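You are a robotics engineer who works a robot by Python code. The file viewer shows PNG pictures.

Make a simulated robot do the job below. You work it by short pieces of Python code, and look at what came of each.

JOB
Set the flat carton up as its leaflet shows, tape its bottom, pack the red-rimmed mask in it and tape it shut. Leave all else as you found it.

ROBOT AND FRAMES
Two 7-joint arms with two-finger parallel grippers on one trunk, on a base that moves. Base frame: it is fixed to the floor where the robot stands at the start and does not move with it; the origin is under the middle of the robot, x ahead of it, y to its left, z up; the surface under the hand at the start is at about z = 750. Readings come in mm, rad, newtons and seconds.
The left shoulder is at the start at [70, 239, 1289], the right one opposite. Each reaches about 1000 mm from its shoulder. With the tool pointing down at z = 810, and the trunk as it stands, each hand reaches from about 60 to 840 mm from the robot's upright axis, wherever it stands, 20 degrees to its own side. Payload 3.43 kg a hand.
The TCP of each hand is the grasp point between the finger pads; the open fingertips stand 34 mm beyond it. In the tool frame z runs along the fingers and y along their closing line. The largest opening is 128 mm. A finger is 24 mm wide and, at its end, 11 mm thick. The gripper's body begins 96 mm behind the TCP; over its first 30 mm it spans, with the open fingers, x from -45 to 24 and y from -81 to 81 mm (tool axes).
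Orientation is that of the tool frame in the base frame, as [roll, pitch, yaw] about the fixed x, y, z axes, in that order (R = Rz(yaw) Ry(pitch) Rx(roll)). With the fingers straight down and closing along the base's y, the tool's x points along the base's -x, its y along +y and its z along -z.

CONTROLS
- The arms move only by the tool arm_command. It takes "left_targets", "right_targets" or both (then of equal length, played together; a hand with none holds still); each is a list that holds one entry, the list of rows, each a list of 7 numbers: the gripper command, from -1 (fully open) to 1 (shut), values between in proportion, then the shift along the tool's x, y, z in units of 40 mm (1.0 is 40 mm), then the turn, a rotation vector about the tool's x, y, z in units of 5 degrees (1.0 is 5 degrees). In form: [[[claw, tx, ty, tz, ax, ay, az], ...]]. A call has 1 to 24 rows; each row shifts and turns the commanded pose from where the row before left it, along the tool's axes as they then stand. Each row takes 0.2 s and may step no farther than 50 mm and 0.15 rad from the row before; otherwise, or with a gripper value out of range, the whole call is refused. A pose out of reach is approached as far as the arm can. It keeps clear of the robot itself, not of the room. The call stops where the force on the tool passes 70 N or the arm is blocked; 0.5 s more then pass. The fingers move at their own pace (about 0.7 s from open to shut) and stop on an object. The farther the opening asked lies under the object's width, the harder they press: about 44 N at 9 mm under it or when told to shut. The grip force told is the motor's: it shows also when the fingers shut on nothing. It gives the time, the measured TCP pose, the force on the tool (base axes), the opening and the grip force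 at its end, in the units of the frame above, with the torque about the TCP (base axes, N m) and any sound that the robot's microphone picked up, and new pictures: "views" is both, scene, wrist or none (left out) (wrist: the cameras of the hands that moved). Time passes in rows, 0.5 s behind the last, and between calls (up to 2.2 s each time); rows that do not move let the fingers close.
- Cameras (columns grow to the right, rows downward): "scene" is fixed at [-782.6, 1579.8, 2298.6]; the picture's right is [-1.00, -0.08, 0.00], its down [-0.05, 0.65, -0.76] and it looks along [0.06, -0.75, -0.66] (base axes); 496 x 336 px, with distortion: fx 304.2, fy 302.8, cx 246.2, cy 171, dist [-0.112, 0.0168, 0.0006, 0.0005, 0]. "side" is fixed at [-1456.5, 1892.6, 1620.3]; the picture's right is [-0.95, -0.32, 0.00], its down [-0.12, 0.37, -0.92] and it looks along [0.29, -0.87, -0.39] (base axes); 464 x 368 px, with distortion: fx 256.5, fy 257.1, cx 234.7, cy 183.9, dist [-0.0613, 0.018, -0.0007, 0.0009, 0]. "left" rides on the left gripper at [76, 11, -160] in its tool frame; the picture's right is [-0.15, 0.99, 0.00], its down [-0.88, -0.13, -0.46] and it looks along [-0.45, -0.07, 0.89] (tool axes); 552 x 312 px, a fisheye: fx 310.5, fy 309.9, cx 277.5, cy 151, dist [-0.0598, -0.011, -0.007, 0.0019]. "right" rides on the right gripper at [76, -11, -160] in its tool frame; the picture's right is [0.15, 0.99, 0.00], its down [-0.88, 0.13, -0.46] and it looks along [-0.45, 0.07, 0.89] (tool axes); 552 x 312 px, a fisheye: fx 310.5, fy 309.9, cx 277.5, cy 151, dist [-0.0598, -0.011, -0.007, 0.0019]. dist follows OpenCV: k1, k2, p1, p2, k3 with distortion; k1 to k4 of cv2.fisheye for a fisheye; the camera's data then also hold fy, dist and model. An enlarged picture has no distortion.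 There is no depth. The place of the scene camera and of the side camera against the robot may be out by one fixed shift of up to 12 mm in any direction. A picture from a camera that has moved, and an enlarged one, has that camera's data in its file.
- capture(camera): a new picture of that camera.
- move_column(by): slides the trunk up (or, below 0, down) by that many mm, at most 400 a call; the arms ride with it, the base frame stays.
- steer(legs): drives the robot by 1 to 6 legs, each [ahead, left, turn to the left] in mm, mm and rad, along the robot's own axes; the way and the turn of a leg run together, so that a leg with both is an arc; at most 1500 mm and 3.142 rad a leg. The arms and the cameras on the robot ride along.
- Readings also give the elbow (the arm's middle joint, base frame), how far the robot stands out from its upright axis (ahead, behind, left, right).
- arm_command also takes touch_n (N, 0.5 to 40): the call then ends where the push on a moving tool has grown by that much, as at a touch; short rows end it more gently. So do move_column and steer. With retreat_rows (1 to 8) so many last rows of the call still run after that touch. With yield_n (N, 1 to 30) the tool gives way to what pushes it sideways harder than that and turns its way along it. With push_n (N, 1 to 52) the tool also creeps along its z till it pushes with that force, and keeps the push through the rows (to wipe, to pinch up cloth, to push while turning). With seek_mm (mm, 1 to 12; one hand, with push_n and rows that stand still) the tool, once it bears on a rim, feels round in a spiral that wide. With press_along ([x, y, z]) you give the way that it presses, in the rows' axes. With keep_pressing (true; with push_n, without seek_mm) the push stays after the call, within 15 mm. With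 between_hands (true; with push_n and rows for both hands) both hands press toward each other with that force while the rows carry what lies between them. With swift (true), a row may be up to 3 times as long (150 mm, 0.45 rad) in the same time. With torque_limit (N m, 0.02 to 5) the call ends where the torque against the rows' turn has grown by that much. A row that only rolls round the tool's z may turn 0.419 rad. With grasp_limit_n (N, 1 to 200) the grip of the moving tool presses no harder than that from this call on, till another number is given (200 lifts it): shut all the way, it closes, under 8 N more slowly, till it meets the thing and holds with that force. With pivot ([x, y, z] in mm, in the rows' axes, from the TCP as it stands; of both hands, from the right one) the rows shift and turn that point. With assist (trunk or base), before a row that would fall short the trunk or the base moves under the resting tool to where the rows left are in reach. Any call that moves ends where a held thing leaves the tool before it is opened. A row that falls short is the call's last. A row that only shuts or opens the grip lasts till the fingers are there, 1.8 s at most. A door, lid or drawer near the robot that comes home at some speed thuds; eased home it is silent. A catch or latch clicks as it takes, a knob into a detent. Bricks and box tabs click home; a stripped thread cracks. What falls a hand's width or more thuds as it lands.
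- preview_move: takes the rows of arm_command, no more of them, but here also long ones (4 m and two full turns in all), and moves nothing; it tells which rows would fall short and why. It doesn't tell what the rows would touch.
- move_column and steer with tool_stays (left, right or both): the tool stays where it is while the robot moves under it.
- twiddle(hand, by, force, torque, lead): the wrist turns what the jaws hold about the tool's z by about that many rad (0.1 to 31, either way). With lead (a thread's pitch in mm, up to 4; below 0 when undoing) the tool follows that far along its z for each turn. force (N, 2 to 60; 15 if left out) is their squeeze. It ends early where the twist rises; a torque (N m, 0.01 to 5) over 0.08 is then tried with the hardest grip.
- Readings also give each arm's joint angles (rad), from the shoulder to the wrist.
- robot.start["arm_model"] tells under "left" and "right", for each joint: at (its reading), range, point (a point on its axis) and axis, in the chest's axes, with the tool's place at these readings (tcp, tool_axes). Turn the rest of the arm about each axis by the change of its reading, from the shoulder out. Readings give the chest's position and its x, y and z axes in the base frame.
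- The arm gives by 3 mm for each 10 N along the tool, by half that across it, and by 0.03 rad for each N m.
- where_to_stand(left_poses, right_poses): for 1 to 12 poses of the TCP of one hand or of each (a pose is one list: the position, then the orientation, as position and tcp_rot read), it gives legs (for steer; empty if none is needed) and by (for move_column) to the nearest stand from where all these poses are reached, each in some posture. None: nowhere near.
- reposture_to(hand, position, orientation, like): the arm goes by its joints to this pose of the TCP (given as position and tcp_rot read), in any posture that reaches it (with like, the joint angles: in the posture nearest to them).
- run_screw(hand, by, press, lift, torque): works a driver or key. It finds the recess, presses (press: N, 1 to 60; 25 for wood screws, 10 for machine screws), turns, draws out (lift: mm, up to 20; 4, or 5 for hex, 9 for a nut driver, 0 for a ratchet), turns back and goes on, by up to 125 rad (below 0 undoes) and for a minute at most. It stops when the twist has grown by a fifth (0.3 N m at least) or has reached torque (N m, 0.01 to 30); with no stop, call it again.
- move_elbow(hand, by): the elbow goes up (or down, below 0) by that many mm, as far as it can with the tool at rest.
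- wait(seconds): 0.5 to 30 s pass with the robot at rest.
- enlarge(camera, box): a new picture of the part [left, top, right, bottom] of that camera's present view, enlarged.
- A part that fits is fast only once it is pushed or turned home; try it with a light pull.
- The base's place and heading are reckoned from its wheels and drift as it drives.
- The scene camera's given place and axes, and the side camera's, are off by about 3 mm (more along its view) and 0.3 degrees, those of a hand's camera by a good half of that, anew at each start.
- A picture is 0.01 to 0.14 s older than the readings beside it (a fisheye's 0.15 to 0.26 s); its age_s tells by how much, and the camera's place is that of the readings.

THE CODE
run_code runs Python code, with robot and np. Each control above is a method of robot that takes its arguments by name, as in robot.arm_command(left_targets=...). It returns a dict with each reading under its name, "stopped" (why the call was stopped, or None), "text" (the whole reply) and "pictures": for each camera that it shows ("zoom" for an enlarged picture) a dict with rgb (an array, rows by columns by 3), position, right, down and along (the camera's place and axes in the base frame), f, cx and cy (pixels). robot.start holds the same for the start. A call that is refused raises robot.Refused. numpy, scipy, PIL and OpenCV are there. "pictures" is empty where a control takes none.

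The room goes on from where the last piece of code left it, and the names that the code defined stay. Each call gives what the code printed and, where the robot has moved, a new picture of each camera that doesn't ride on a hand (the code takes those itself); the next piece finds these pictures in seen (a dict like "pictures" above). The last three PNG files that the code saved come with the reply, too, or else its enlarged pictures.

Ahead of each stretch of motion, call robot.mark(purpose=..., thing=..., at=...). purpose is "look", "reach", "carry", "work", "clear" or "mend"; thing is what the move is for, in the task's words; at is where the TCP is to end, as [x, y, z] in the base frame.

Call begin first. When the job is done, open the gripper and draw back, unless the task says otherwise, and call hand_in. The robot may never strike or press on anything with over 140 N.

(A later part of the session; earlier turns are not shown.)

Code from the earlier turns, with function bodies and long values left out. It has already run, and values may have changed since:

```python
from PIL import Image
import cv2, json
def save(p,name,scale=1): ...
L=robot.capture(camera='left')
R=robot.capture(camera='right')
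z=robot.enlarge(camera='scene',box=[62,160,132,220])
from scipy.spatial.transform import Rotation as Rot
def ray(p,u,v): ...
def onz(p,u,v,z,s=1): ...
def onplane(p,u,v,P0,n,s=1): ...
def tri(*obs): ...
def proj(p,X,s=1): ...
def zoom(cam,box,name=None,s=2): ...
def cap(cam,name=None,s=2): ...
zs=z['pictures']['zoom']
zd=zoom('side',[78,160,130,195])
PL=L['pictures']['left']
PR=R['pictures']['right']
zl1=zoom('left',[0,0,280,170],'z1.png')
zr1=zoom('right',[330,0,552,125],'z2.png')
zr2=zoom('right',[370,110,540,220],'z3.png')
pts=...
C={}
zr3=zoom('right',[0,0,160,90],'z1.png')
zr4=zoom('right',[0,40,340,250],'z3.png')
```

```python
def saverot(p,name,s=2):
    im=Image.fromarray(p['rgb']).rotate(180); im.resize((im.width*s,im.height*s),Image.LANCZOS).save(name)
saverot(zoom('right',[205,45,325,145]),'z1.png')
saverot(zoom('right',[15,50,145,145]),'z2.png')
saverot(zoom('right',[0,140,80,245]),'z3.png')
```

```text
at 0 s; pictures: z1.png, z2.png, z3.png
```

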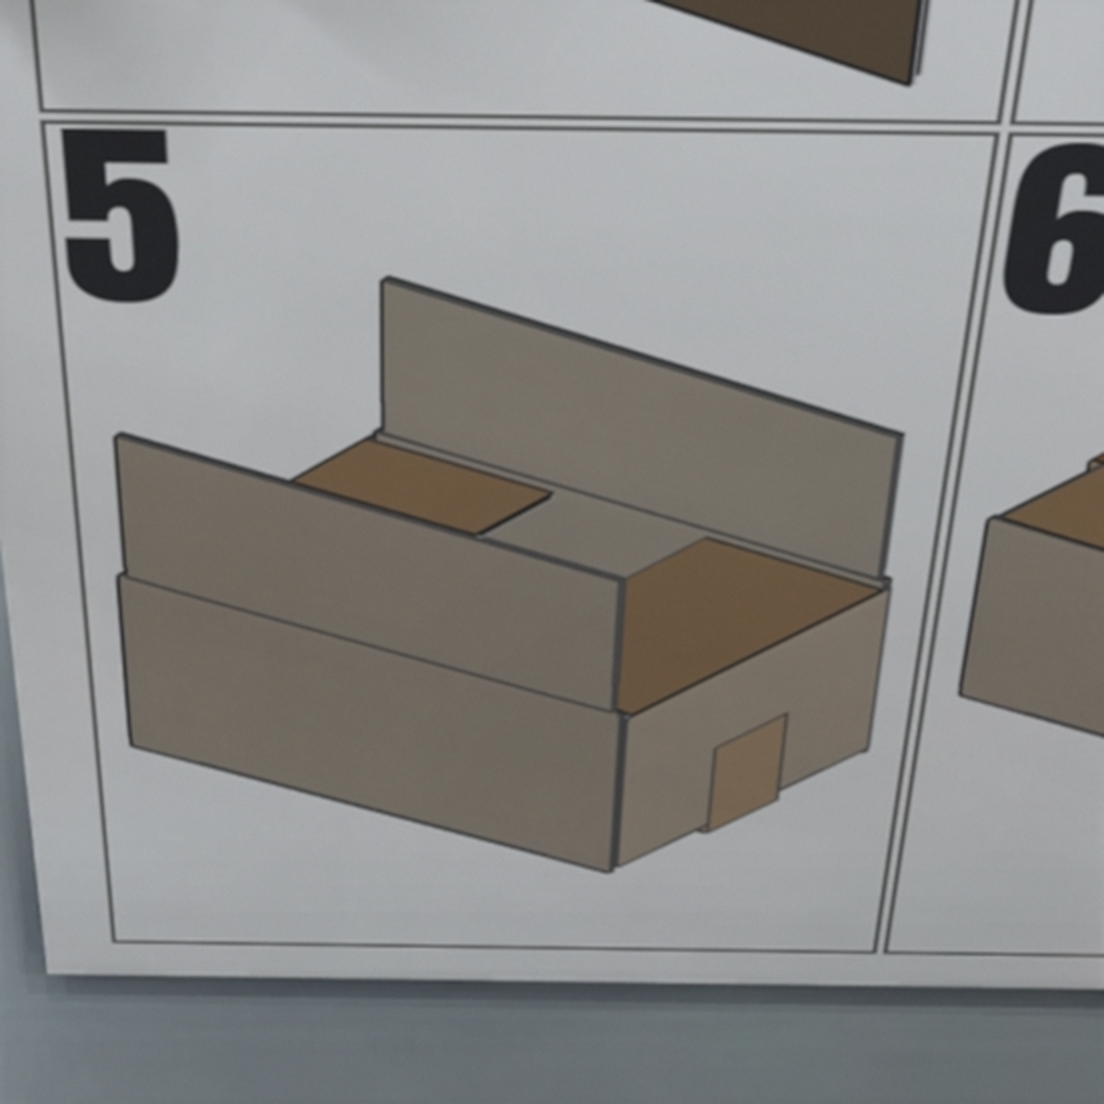

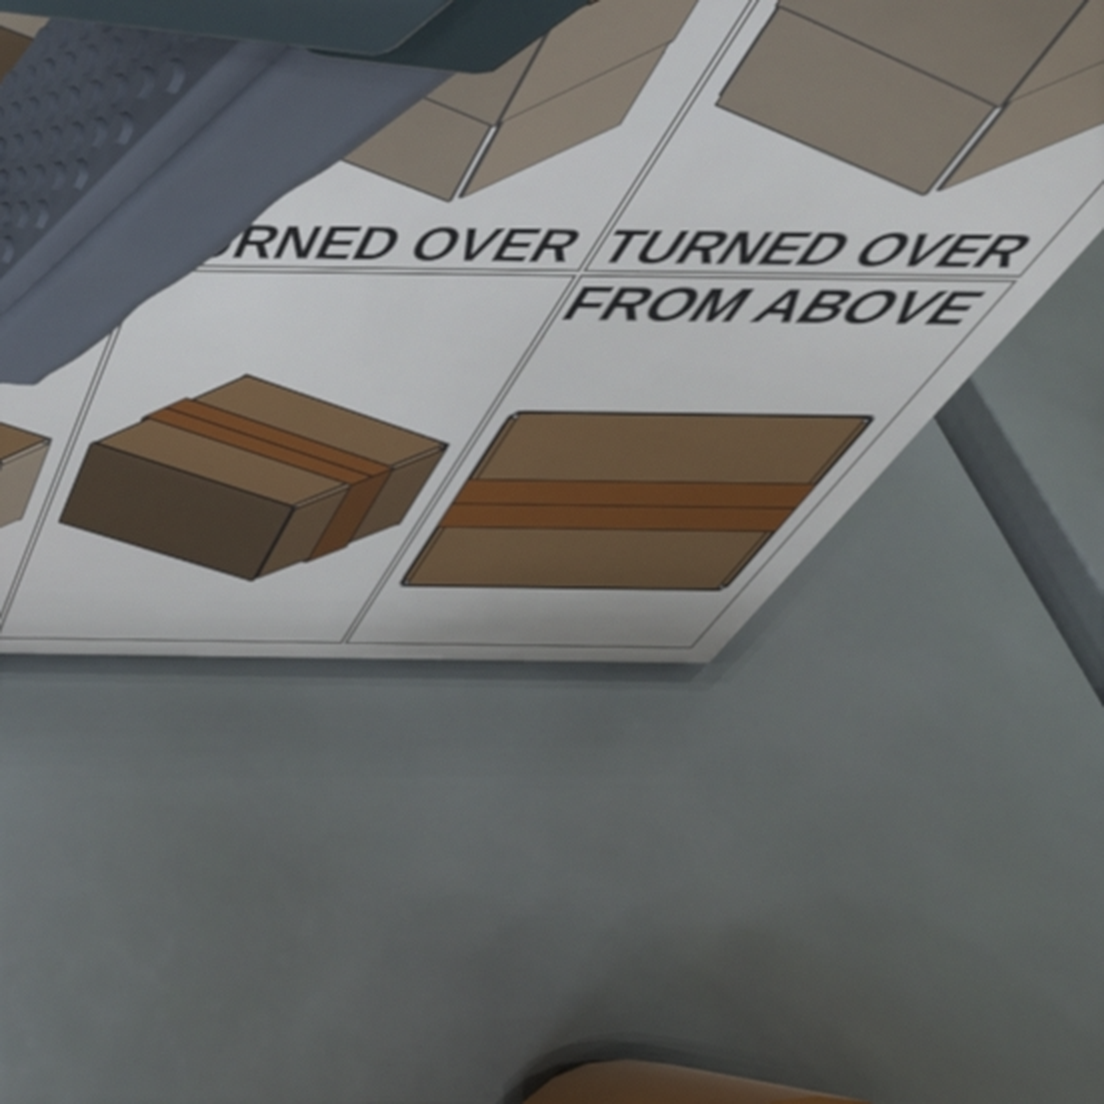

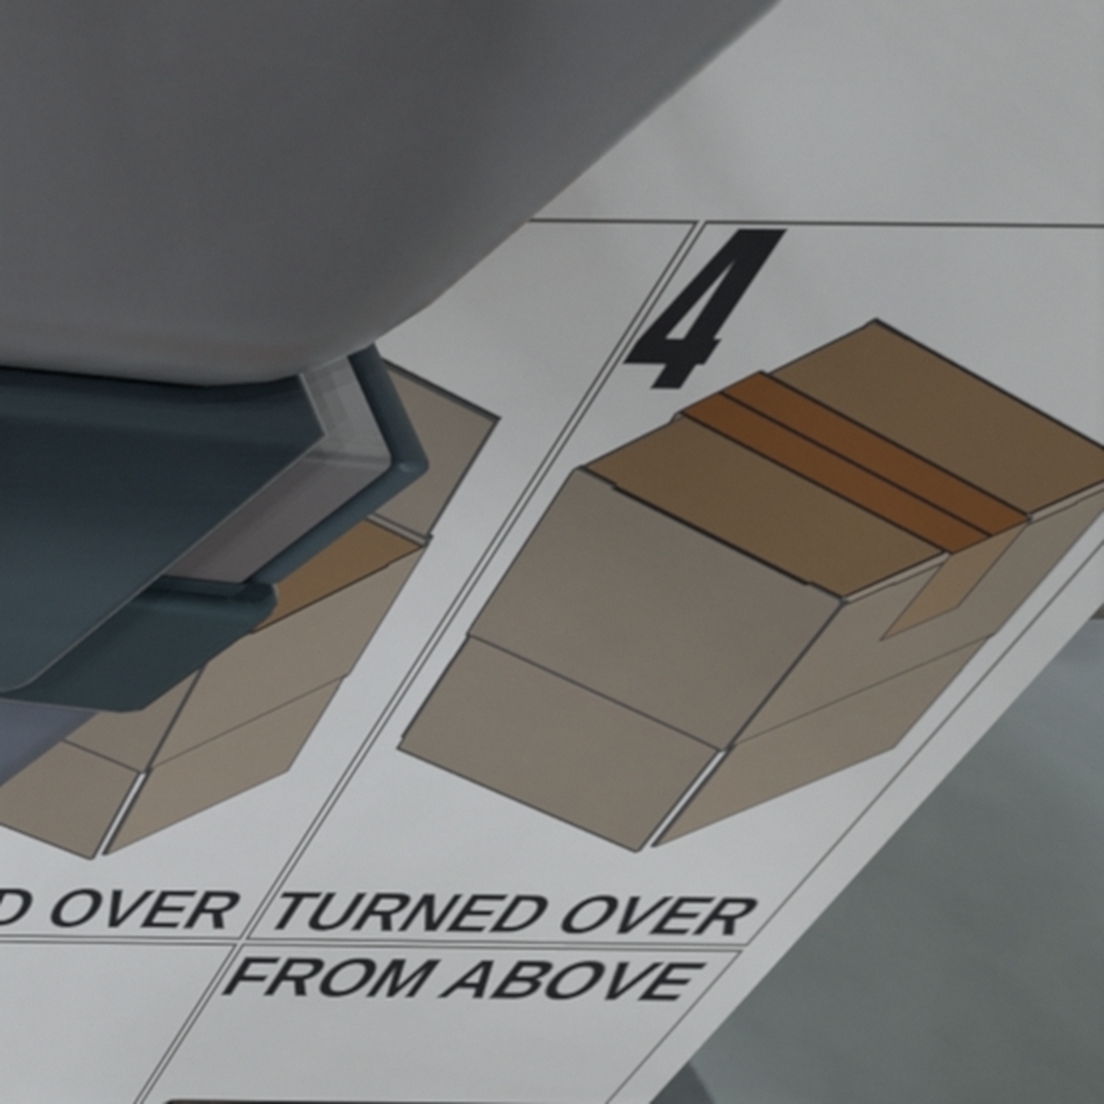

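```python
d=ray(zr3,180/2,530/2); P=onz(zr3,180,530,790,2); print(P, proj(PR,P), proj(PL,P))
P2=onz(zr3,500,640,800,2); print(P2,proj(PR,P2), proj(PL,P2))
for b in ([-40,-40,40,40],[0,0,30,30],[0,0,60,60]):
    try:
        q=zoom('right',b); print(b,q['f'],q['along'],q['cx'],q['cy'],proj(q,P))
    except Exception as e: print(b,e)
zr5=zoom('right',[0,0,60,60],'z1.png')
zl3=zoom('left',[0,0,60,60],'z2.png')
zl4=zoom('left',[0,0,100,200],'z3.png')
```

```text
[ 541.8 -584.5  790. ] [[ 13.5 -24.3]] [[-46.7 144. ]]
[ 560.2 -459.   800. ] [[ 50.5 -31.8]] [[-38.3 144.9]]
[-40, -40, 40, 40] -40 is not a number from 0 to 552
[0, 0, 30, 30] 361.4 [ 0.5  0.1 -0.9] 774.9 774.9 [[113.6 335. ]]
[0, 0, 60, 60] 315.2 [ 0.5  0.1 -0.9] 675.8 675.8 [[ 99.  292.2]]
at 0 s; pictures: z1.png, z2.png, z3.png
```

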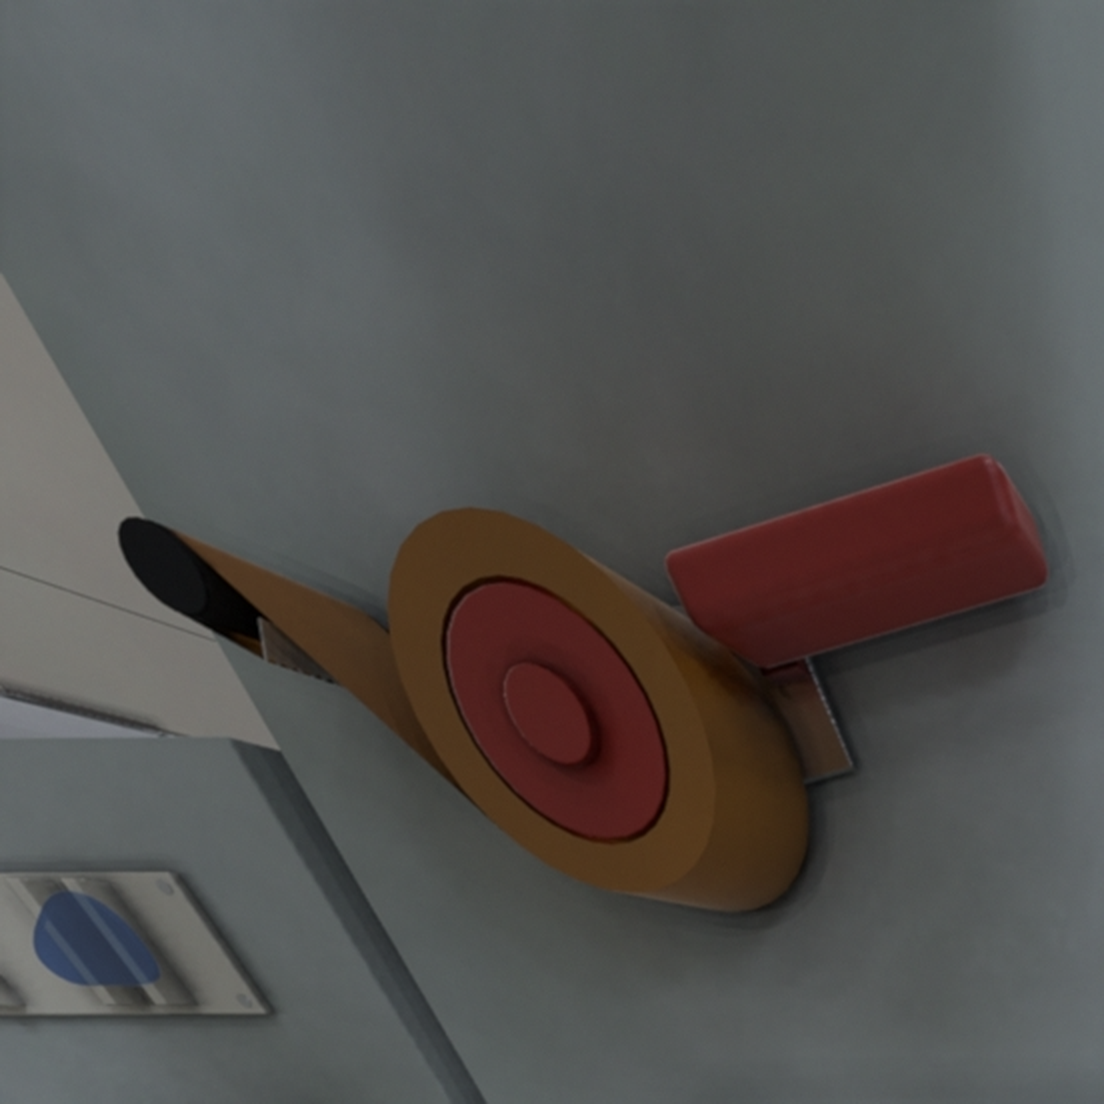

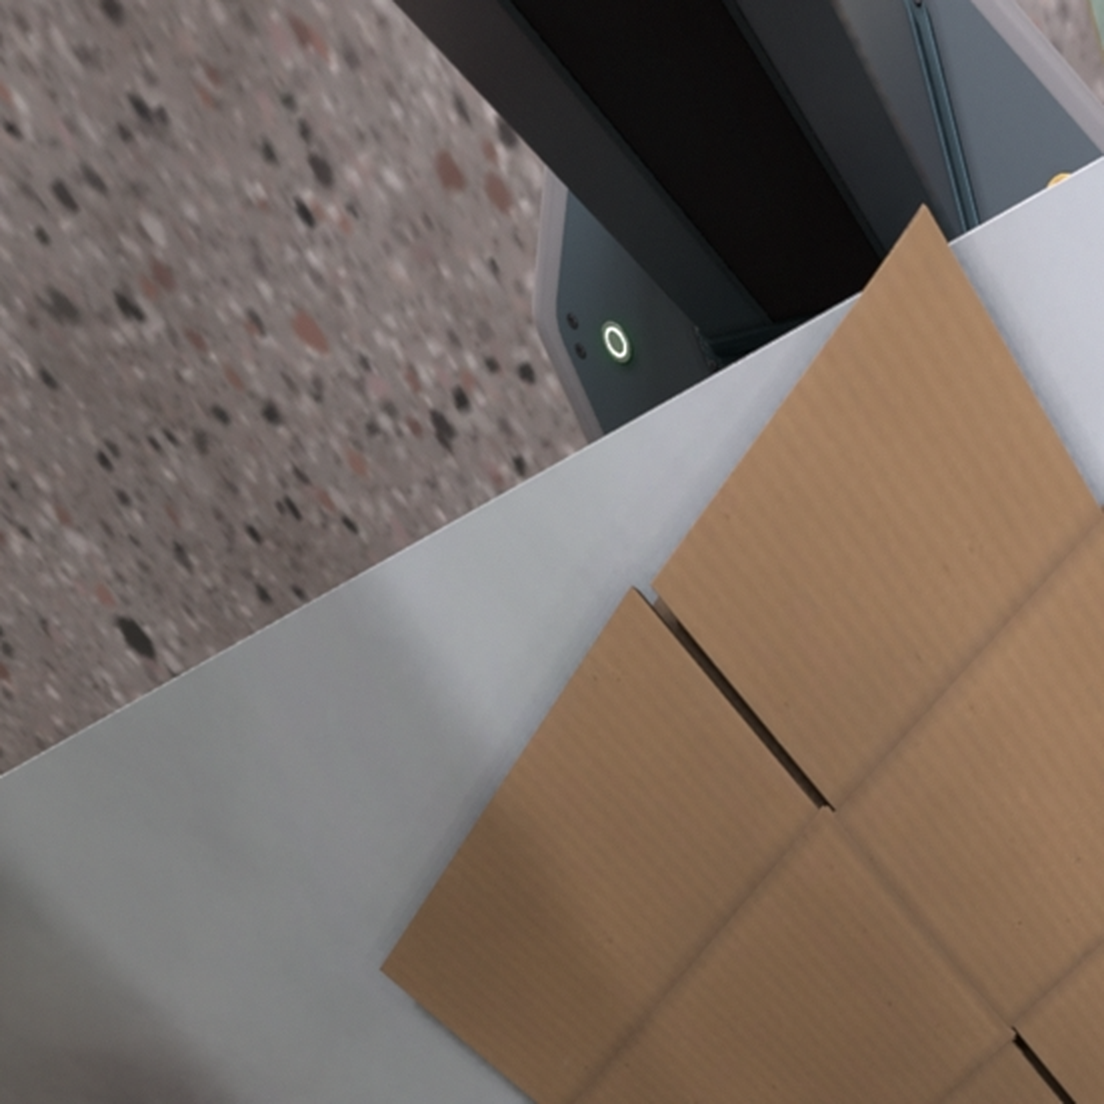

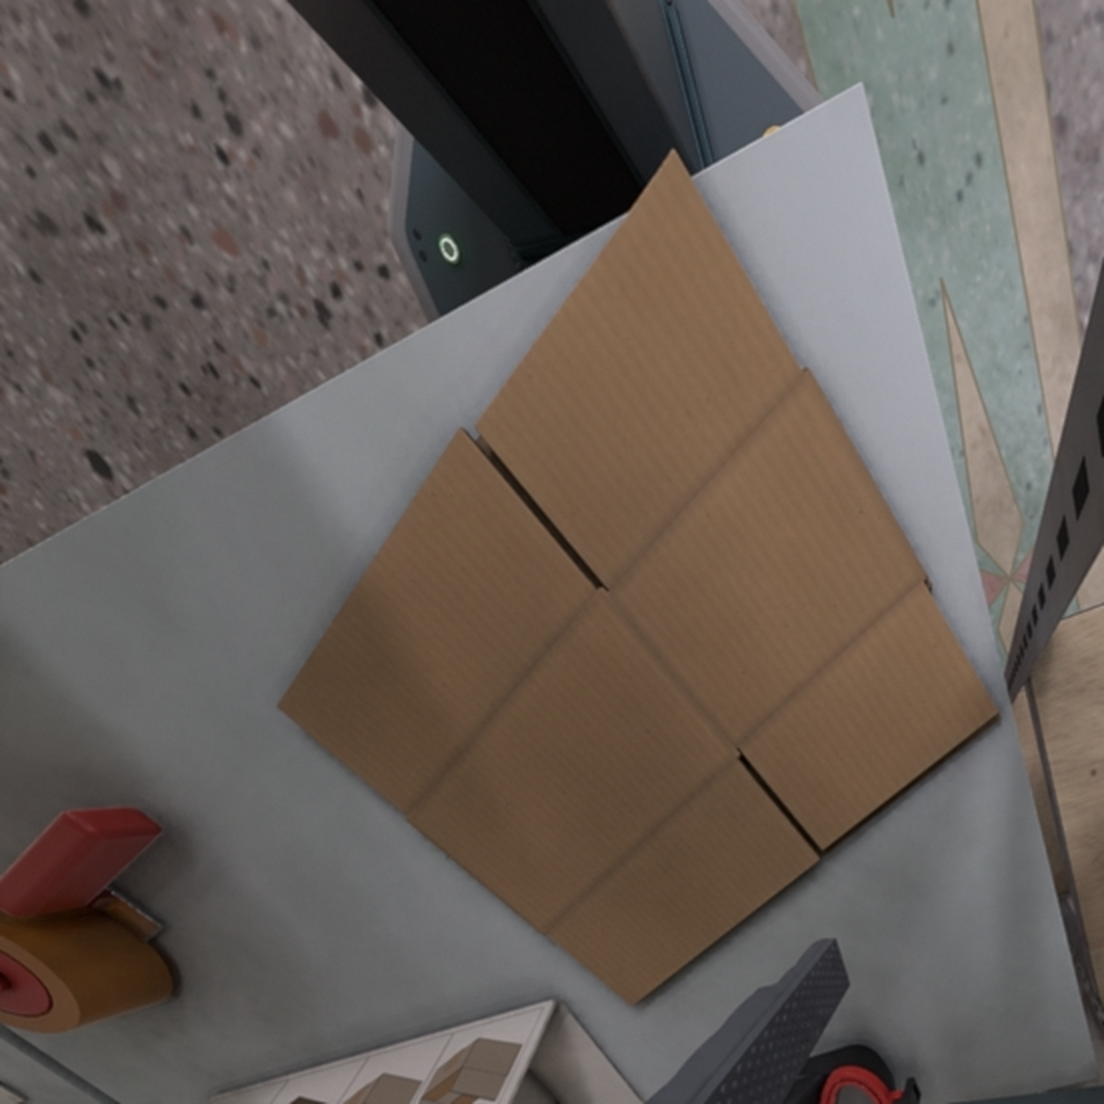

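```python
import time
from scipy.optimize import least_squares
C['nl']=onz(zl1,721,160,758,2); C['tc']=onz(zl1,922,89,750,2)
obs_s={'nr':(679,102),'cr1':(558,127),'cr2':(393,164),'sn':(564,340),'sf':(388,383),'sfeR':(251,411),'cl1':(568,519),'cl2':(393,566),'nl':(702,482),'tc':(667,597),'sneR':(693,305)}
obs_d={'nr':(804,182),'cr1':(660,186),'cr2':(460,196),'fr':(309,202),'sn':(530,326),'sf':(316,338),'sfeR':(155,342),'nl':(596,442),'tc':(480,524),'cl1':(424,455),'cl2':(205,464)}
CORR={}
def corr(p,cam):
    w,t=CORR[cam]; Rm=Rot.from_rotvec(w).as_matrix(); q=dict(p)
    for k in ('right','down','along'): q[k]=Rm@np.array(p[k])
    q['position']=np.array(p['position'])+t
    return q
for cam,p,ob in (('scene',zs,obs_s),('side',zd,obs_d)):
    def res(x):
        CORR[cam]=(x[:3]/1000,x[3:]); q=corr(p,cam)
        r=[(proj(q,C[k],2)[0]-np.array(v))/2 for k,v in ob.items()]
        return np.concatenate(r+[x[:3]/5,x[3:]/7])
    s=least_squares(res,np.zeros(6)); r=res(s.x); print(cam,s.x,np.round(r[:-6]*2,0))
_zoom0=zoom
def zoom(cam,box,name=None,s=2):
    p=_zoom0(cam,box,name,s)
    return corr(p,cam) if cam in CORR else p
zA=zoom('scene',[0,80,150,280],'z1.png')
zB=zoom('side',[0,60,170,270],'z2.png')
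zl5=zoom('left',[280,0,552,280],'z3.png')
```

```text
scene [-2.8 -0.6  6.4 -2.7 -2.   2.1] [-1.  1. -2.  0.  0.  1. -2. -0.  1. -2.  1. -1. -1.  1. -1.  0.  5. -1. -1.  0.  1. -0.]
side [-2.9 -0.3 -3.6 -2.6 -8.2  0.5] [-1.  0. -4. -0.  1. -0.  1.  5. -2. -1.  2. -4.  1. -3.  2.  1.  3.  2. -4. -2. -1.  2.]
at 0 s; pictures: z1.png, z2.png, z3.png
```

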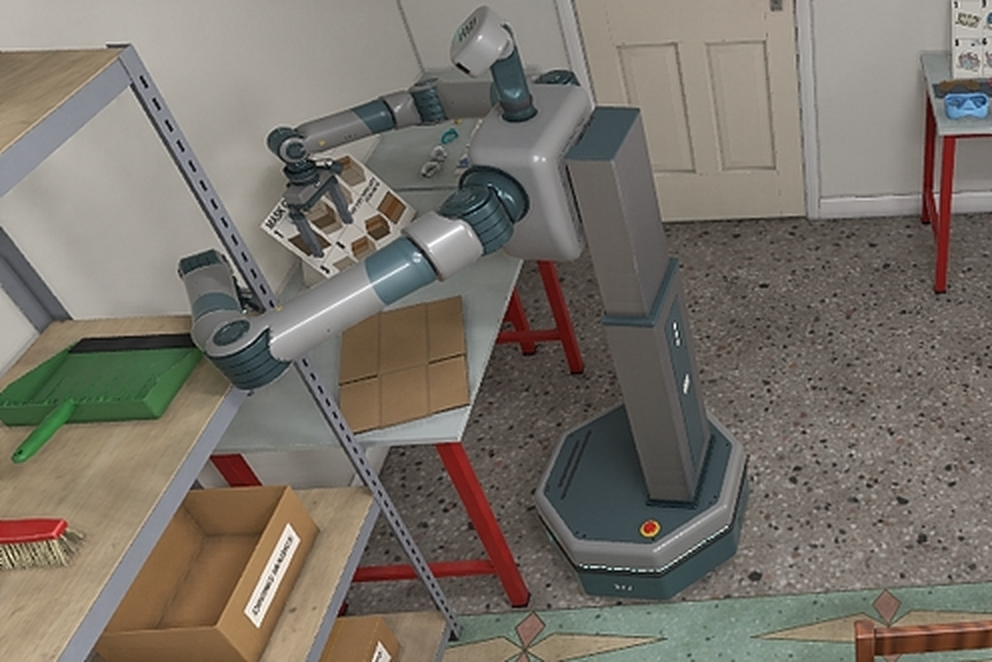

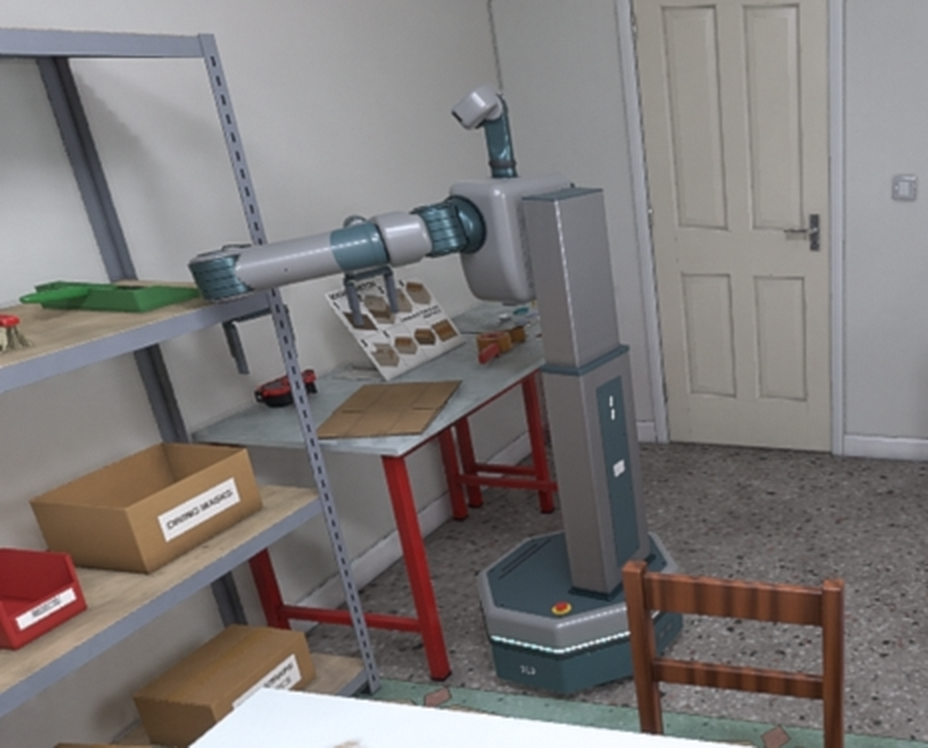

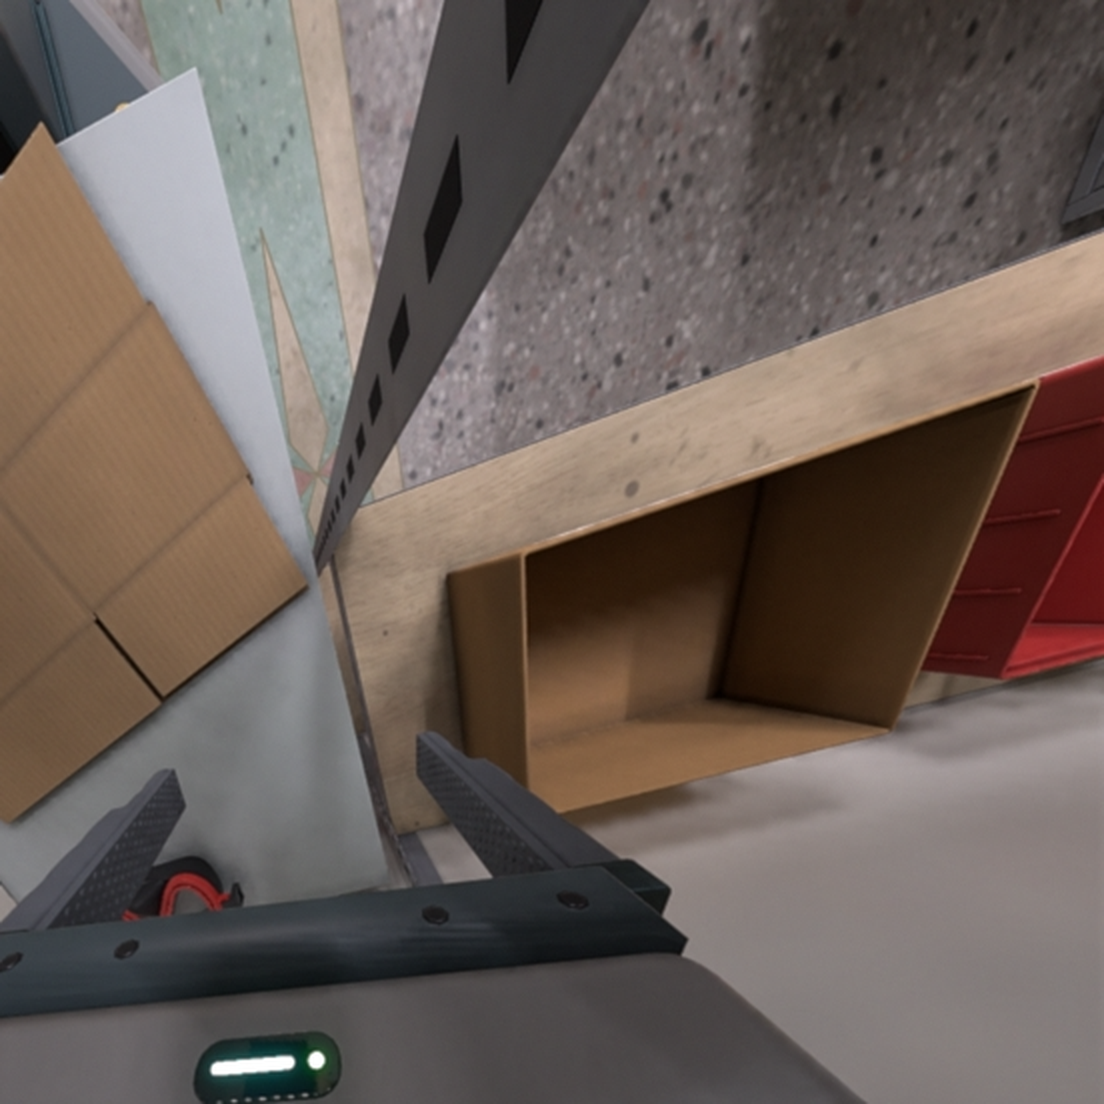

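```python
print('post top',tri((zA,131,44,2),(zB,213,34,2)))
print('post foot',tri((zA,457,640,2),(zB,376,690,2)), onz(zA,457,640,0,2), onz(zB,376,690,0,2))
print('shelf board corner',tri((zA,250,393,2),(zB,275,300,2)))
for uv in ((445,0),(650,0),(360,360),(440,360),(315,560),(350,510)):
    o,d=ray(zl5,uv[0]/2,uv[1]/2); print(uv,np.degrees(np.arctan2(d[1],d[0])).round(1), onz(zl5,*uv,750,2), onz(zl5,*uv,0,2))
for uv in ((868,732),(920,652),(1100,610),(1100,705)):
    print(uv,onz(zr1,*uv,750,2),onz(zr1,*uv,900,2))
print('leaflet bl',tri((zr4,1061,367,2),(zl4,555,1001,2)),'br',onz(zr4,348,358,752,2))
zE=zoom('side',[70,125,150,190]); zF=zoom('scene',[45,115,115,175])
print('leaflet tl',tri((zE,170,195,2),(zF,177,356,2)),'tr',tri((zE,473,129,2),(zF,452,80,2)), 'br',tri((zE,631,352,2),(zF,717,307,2),(zr4,348,358,2)))
print('stand foot',onz(zE,197,466,751,2))
zG=zoom('side',[58,158,88,182],'z1.png')
zH=zoom('left',[140,180,250,240],'z2.png')
zI=zoom('scene',[0,150,80,200],'z3.png')
```

```text
post top (array([ 433.2,  383. , 1698.6]), [0.33734952913664074, 0.33734952913615174])
post foot (array([422.6, 413.4,  23.1]), [7.13652200834562, 7.136522008345493]) [438.2 408.1   0. ] [447.1 385.2   0. ]
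shelf board corner (array([ 335.9,  544. , 1164.3]), [54.98157112598043, 54.98157112598047])
(445, 0) 156.5 [242.4 461.  750. ] [-312.9  701.6    0. ]
(650, 0) 138.8 [258.4 570.6 750. ] [-265.1 1027.6    0. ]
(360, 360) 156.1 [371.7 406.1 750. ] [ 71.9 538.3   0. ]
(440, 360) 139.3 [379.9 461.9 750. ] [ 96.2 704.3   0. ]
(315, 560) 150.9 [484.8 360.1 750. ] [408.2 401.5   0. ]
(350, 510) 141.8 [455.2 392.2 750. ] [320.2 497.1   0. ]
(868, 732) [477.3 360.9 750. ] [535.8 162.6 900. ]
(920, 652) [443.1 357.  750. ] [515.2 160.2 900. ]
(1100, 610) [414.9 433.7 750. ] [498.2 206.5 900. ]
(1100, 705) [448.  476.9 750. ] [518.1 232.5 900. ]
leaflet bl (array([667.1, -81.7, 761.2]), [1.9284963754471585, 1.9284963754470392]) br [ 723.7 -502.   752. ]
leaflet tl (array([ 816.7,  -61.9, 1018. ]), [0.07244104995138734, 0.07244104995164148]) tr (array([ 844.1, -458.7,  997.2]), [0.2764126208829545, 0.27641262088285595]) br (array([ 723.1, -494.3,  759.5]), [1.8057018078603362, 2.087881014436547, 1.4330497145530272])
stand foot [866.8 -65.2 751. ]
at 0 s; pictures: z1.png, z2.png, z3.png
```

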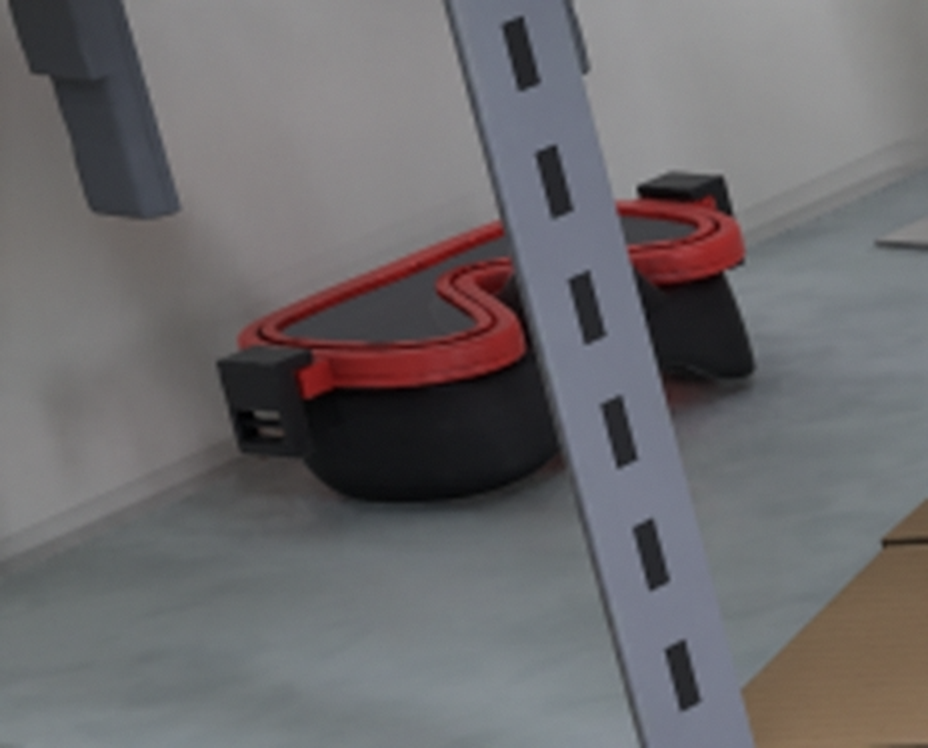

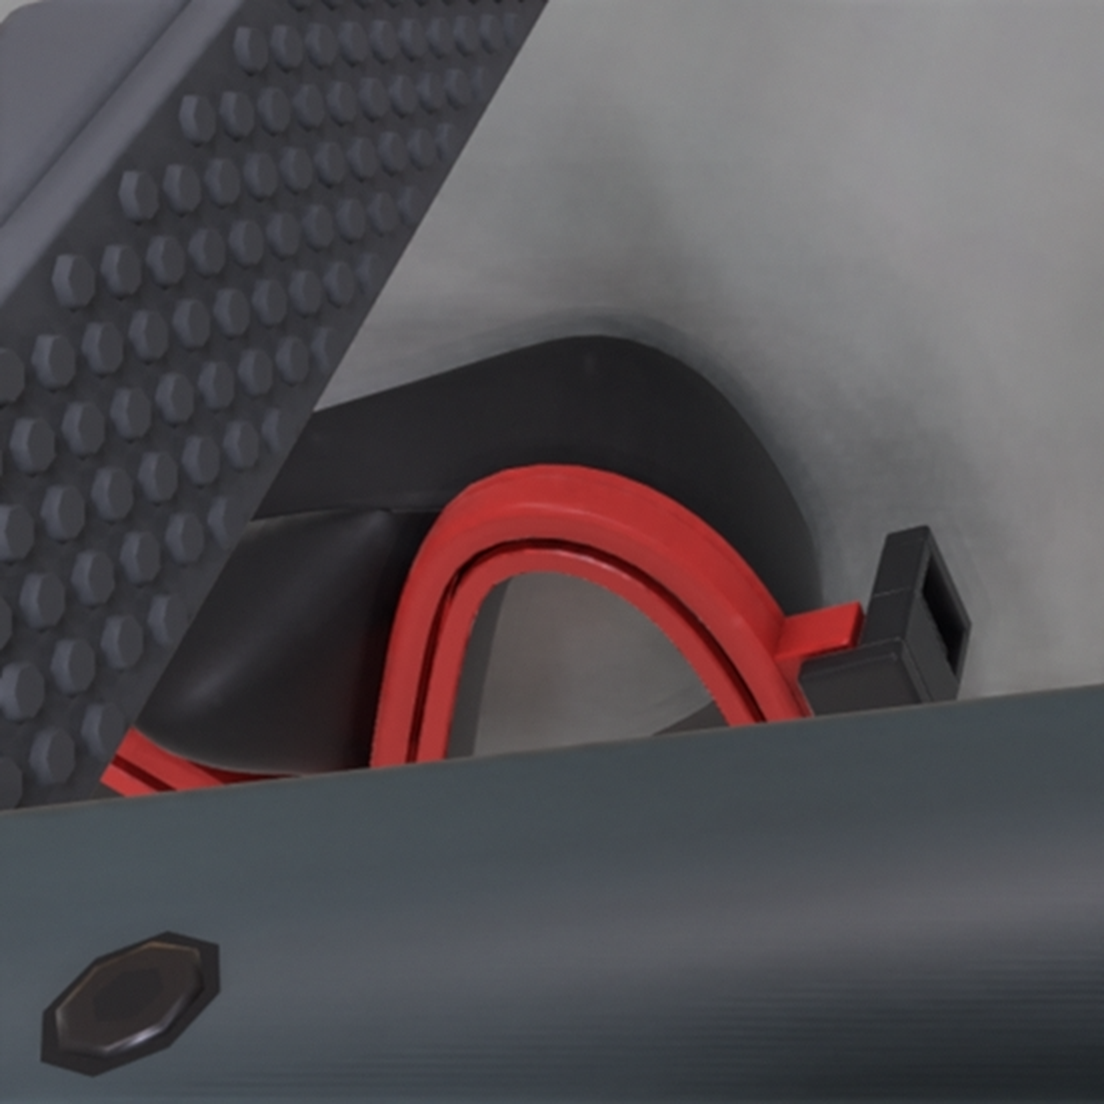

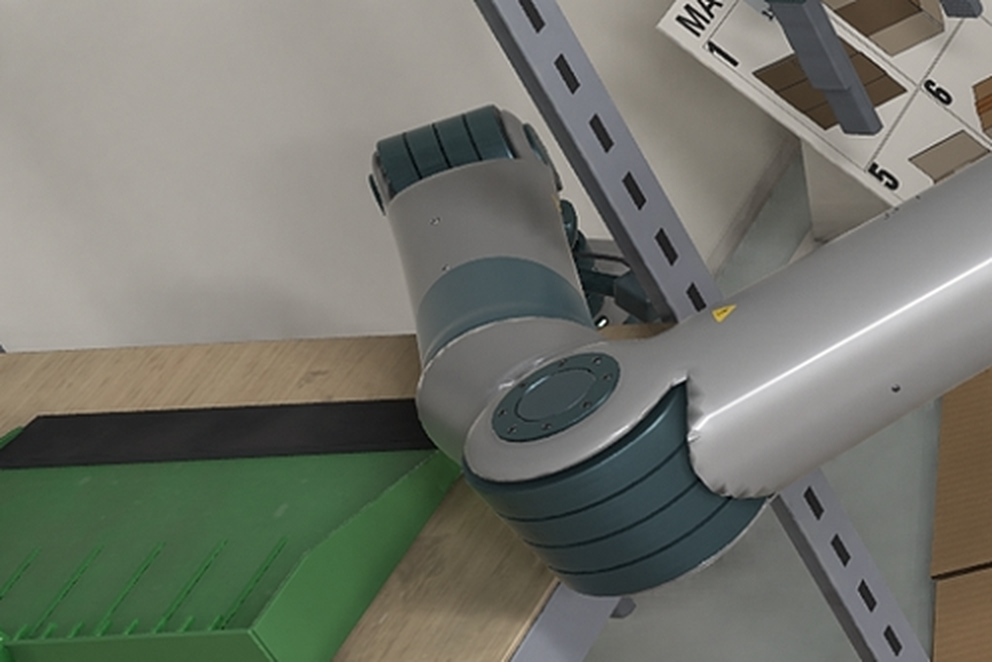

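```python
ang=np.radians(8.45); ex=np.array([np.cos(ang),np.sin(ang),0]); ey=np.array([-np.sin(ang),np.cos(ang),0]); ez=np.array([0,0,1.])
P0=np.array([433,379,0.])
def sh(X): X=np.array(X)-P0; return np.array([X@ex,X@ey,X[2]])
print('board front edge', sh(onplane(zI,515,662,P0,ex,2)), sh(onplane(zI,555,585,P0,ex,2)), sh(onplane(zB,0,365,P0,ex,2)), sh(onplane(zB,200,308,P0,ex,2)))
print('board side edge', sh(onplane(zI,0,352,P0,ey,2)), sh(onplane(zI,680,323,P0,ey,2)))
print('top board underside',sh(onplane(zB,100,55,P0,ex,2)), sh(onplane(zB,100,30,P0,ex,2)))
zJ=zoom('side',[0,125,70,175],'z1.png'); zK=zoom('scene',[0,165,50,215],'z2.png')
r=robot.preview_move(left_targets=[[[-1,0,0,-5,0,0,0]]]); print(r)
```

```text
board front edge [  -0.   251.5 1161.9] [  -0.   205.  1167.1] [  -0.   619.8 1166.9] [   0.   218.8 1165.8]
board side edge [ 384.3   -0.  1160.2] [  29.9    0.  1160.5]
top board underside [  -0.   271.2 1653.2] [  -0.   256.4 1695.5]
{'stopped': None, 'text': 'every row is in reach', 'every row is in reach': '', 'pictures': {}}
at 0 s; pictures: scene, side, z1.png, z2.png
```

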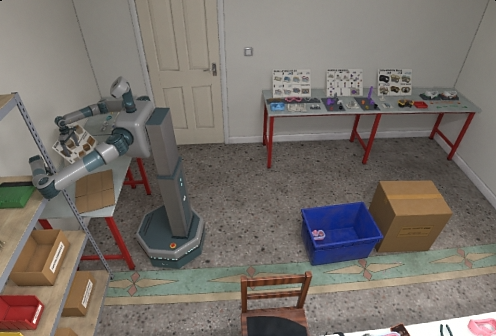

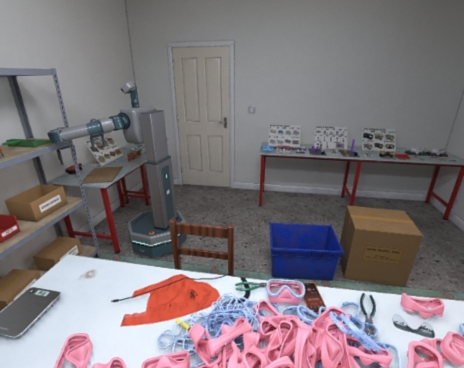

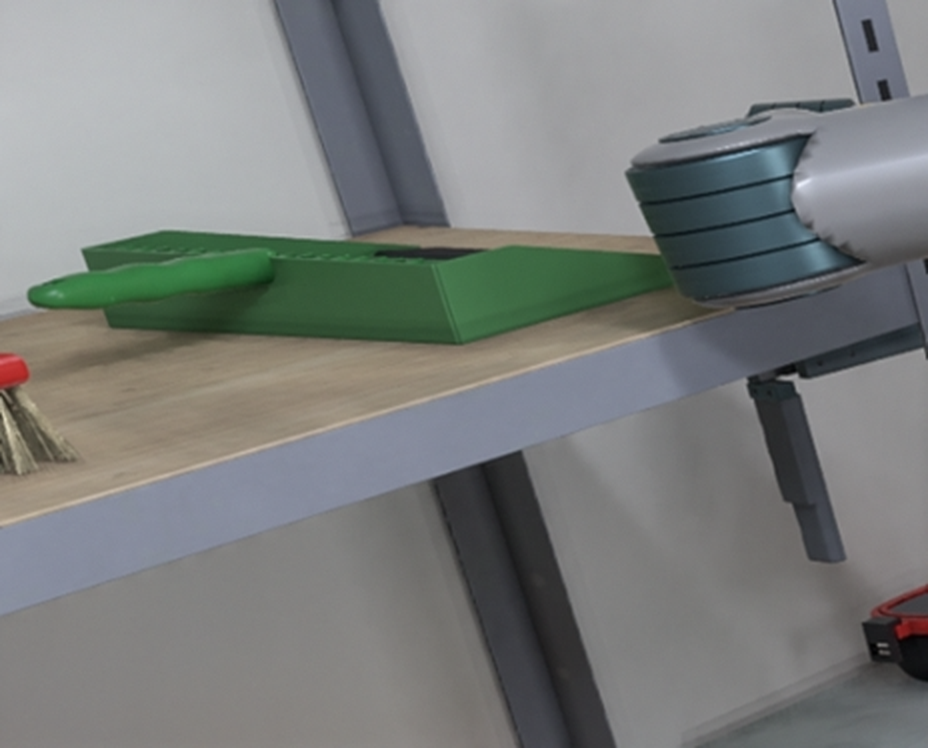

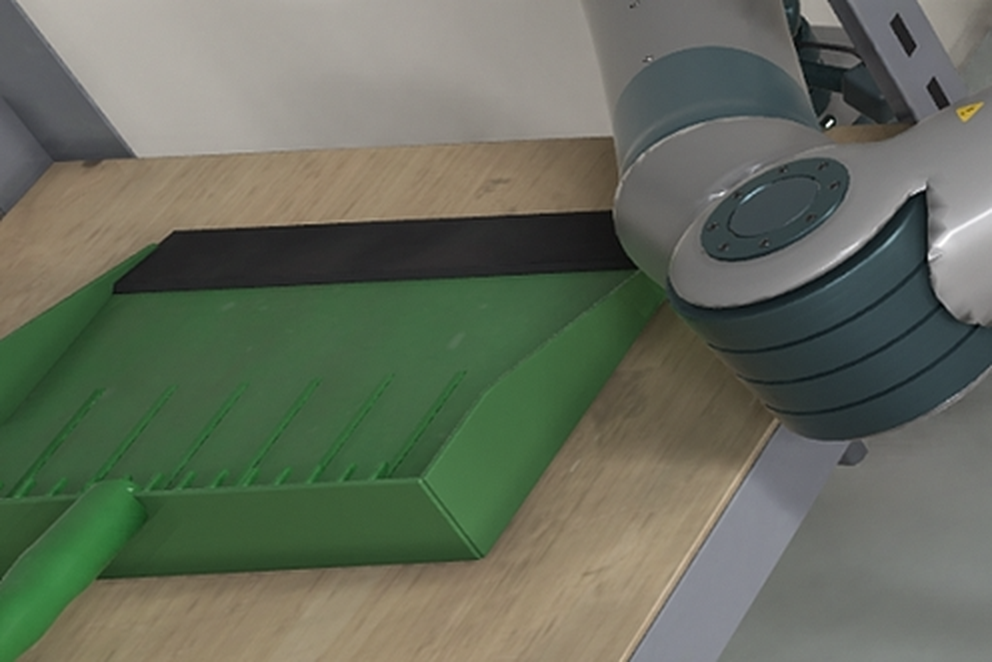

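```python
AM=robot.start['arm_model']
ST=dict(robot.start)
def RM(rpy): return Rot.from_euler('xyz',rpy).as_matrix()
def chest(st=None):
    st=st or ST
    return np.array(st['chest position'],float), np.array(st['chest axes'],float).T
def fk(h,q,ch=None):
    m=AM[h]; cp,cR=ch if ch is not None else chest()
    Rr=np.eye(3); t=np.zeros(3); pts=[]; axs=[]
    for i in range(7):
        p=np.array(m['point'][i]); a=np.array(m['axis'][i]); a=a/np.linalg.norm(a)
        pts.append(cp+cR@(Rr@p+t)); axs.append(cR@Rr@a)
        Ri=Rot.from_rotvec(a*(q[i]-m['at'][i])).as_matrix()
        t=t+Rr@(p-Ri@p); Rr=Rr@Ri
    T=cp+cR@(Rr@np.array(m['tcp'])+t); Rt=cR@Rr@np.array(m['tool_axes']).T
    return T,Rot.from_matrix(Rt).as_matrix(),np.array(pts),np.array(axs)
def ik(h,p,Rd,q0,ch=None,it=60,qpref=None,wp=0.0):
    q=np.array(q0,float); rg=np.array(AM[h]['range'])
    for _ in range(it):
        T,Rt,pts,axs=fk(h,q,ch)
        e=np.r_[(p-T)/300,Rot.from_matrix(Rd@Rt.T).as_rotvec()]
        J=np.vstack([np.cross(axs,T-pts).T/300,axs.T])
        Jp=J.T@np.linalg.inv(J@J.T+1e-4*np.eye(6))
        dq=Jp@e
        if qpref is not None: dq+=wp*(np.eye(7)-Jp@J)@(np.array(qpref)-q)
        n=np.abs(dq).max()
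        if n>0.2: dq*=0.2/n
        q=np.clip(q+dq,rg[:,0]+.02,rg[:,1]-.02)
        if n<1e-4: break
    T,Rt,pts,axs=fk(h,q,ch)
    return q,np.linalg.norm(p-T),np.linalg.norm(Rot.from_matrix(Rd@Rt.T).as_rotvec())
for h in('left','right'):
    T,Rt,pts,axs=fk(h,ST[h+'_joint angles']); print(h,T,ST[h+'_position']); print(pts)
TO=np.array([243,322,0.]); TB=np.stack([ex,ey,ez],1)
def tb(X): return (np.array(X,float)-TO)@TB
def bt(U): return TO+np.array(U,float)@TB.T
print('post',tb(P0))
# obstacles, table frame boxes
OBS={'post':([196,28,0],[236,68,1700]),'board':([196,28,1122],[600,1000,1166]),'top':([196,28,1650],[600,1000,1700]),
 'pan':([250,110,1165],[530,330,1220]),'low':([196,28,560],[600,1000,790]),'wall':([610,-3000,0],[900,3000,2500]),'table':([0,-2000,715],[600,0,750]),'rpost':([560,28,0],[600,68,1700])}
for k,uv in dict(a=(483,558),b=(665,300),c=(175,232)).items(): print('pan',tb(onz(zK,*uv,1166,2)))
def dbox(P,lo,hi):
    d=np.maximum(np.maximum(np.array(lo)-P,P-np.array(hi)),0); return np.linalg.norm(d,axis=1)
def dleaf(P):
    a=np.array([357,0,752.]); b=np.array([512,0,1015.]); Q=P.copy(); vv=np.maximum(np.maximum(-880-P[:,1],P[:,1]+460),0); Q[:,1]=0
    s=np.clip((Q-a)@(b-a)/((b-a)@(b-a)),0,1); return np.hypot(np.linalg.norm(Q-(a+s[:,None]*(b-a)),axis=1),vv)
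def handsph(h,T,Rt,w=128):
    S=[]
    for sg in(-1,1):
        for zz in np.linspace(-90,27,8):
            for xx in(-5,5): S.append((xx,sg*(w/2+6),zz,7 if zz>-30 else 10))
    for yy in np.linspace(-62,62,7):
        for xx in(-27,7): S+= [(xx,yy,-113,19),(xx,yy*.85,-140,19)]
    S+=[(0,0,-175,48),(80,11 if h=='left' else -11,-170,25),(50,0,-185,18)]
    S=np.array(S,float); return T+S[:,:3]@Rt.T,S[:,3]
def armsph(h,q,ch=None,w=128):
    T,Rt,pts,axs=fk(h,q,ch)
    P=[];r=[]
    for s in np.linspace(0,1,9): P.append(pts[1]+s*(pts[3]-pts[1])); r.append(52)
    P.append(pts[3]); r.append(68)
    a=pts[4]-(pts[5]-pts[4])*0.3
    for s in np.linspace(0,1,12): P.append(a+s*(pts[5]-a)); r.append(46)
    hp,hr=handsph(h,T,Rt,w)
    return np.vstack([P,hp]),np.r_[r,hr]
def clear(h,q,ch=None,w=128,skip=()):
    P,r=armsph(h,q,ch,w); U=(P-TO)@TB; out={}
    for k,(lo,hi) in OBS.items():
        if k in skip: continue
        d=dbox(U,lo,hi)-r; out[k]=(round(d.min()),int(d.argmin()))
    d=dleaf(U)-r; out['leaf']=(round(d.min()),int(d.argmin()))
    return out
print(clear('left',ST['left_joint angles'])); print(clear('right',ST['right_joint angles']))
def overlay(p,name,P,r=None,s=2,col=(255,0,0)):
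    im=np.array(Image.fromarray(p['rgb']).resize((p['rgb'].shape[1]*s,p['rgb'].shape[0]*s),Image.LANCZOS))
    uv=proj(p,P,s); D=(np.atleast_2d(P)-p['position'])@p['along']
    for i,(u,v) in enumerate(uv):
        if D[i]>0 and abs(u)<1e4 and abs(v)<1e4: cv2.circle(im,(int(round(u)),int(round(v))),int(r[i]*p['f']*s/D[i]) if r is not None else 3,col,1)
    Image.fromarray(im).save(name)
P,r=armsph('left',ST['left_joint angles']); P2,r2=armsph('right',ST['right_joint angles'])
overlay(zI,'z1.png',P,r); overlay(zF,'z2.png',P2,r2)
zM=zoom('scene',[55,112,85,150],'z3.png')
```

```text
left [595.9 328.1 972.6] [600.5, 328.6, 968.8]
[[  70.7  162.4 1288.3]
 [  70.7  238.6 1288.3]
 [ 146.7  341.  1272.3]
 [ 349.9  560.3 1232.2]
 [ 444.7  500.6 1221.5]
 [ 594.7  328.2 1208.6]
 [ 595.   328.1 1153.6]]
right [ 695.4 -128.3  971. ] [698.1, -126.3, 966.3]
[[  70.7 -164.1 1288.3]
 [  70.7 -240.3 1288.3]
 [ 185.4 -290.3 1258.8]
 [ 466.7 -377.7 1193.7]
 [ 556.9 -310.5 1192.4]
 [ 694.5 -128.2 1207. ]
 [ 694.7 -128.1 1152. ]]
post [196.3  28.5   0. ]
pan [ 281.6  301.2 1166. ]
pan [ 281.3  149.2 1166. ]
pan [ 523.1   89.4 1166. ]
{'post': (-12, 15), 'board': (1, 18), 'top': (353, 9), 'pan': (-43, 14), 'low': (149, 53), 'wall': (206, 78), 'table': (189, 37), 'rpost': (157, 78), 'leaf': (354, 36)}
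{'post': (481, 80), 'board': (460, 80), 'top': (652, 21), 'pan': (546, 80), 'low': (487, 53), 'wall': (174, 78), 'table': (187, 53), 'rpost': (484, 78), 'leaf': (58, 52)}
at 0 s; pictures: z1.png, z2.png, z3.png
```

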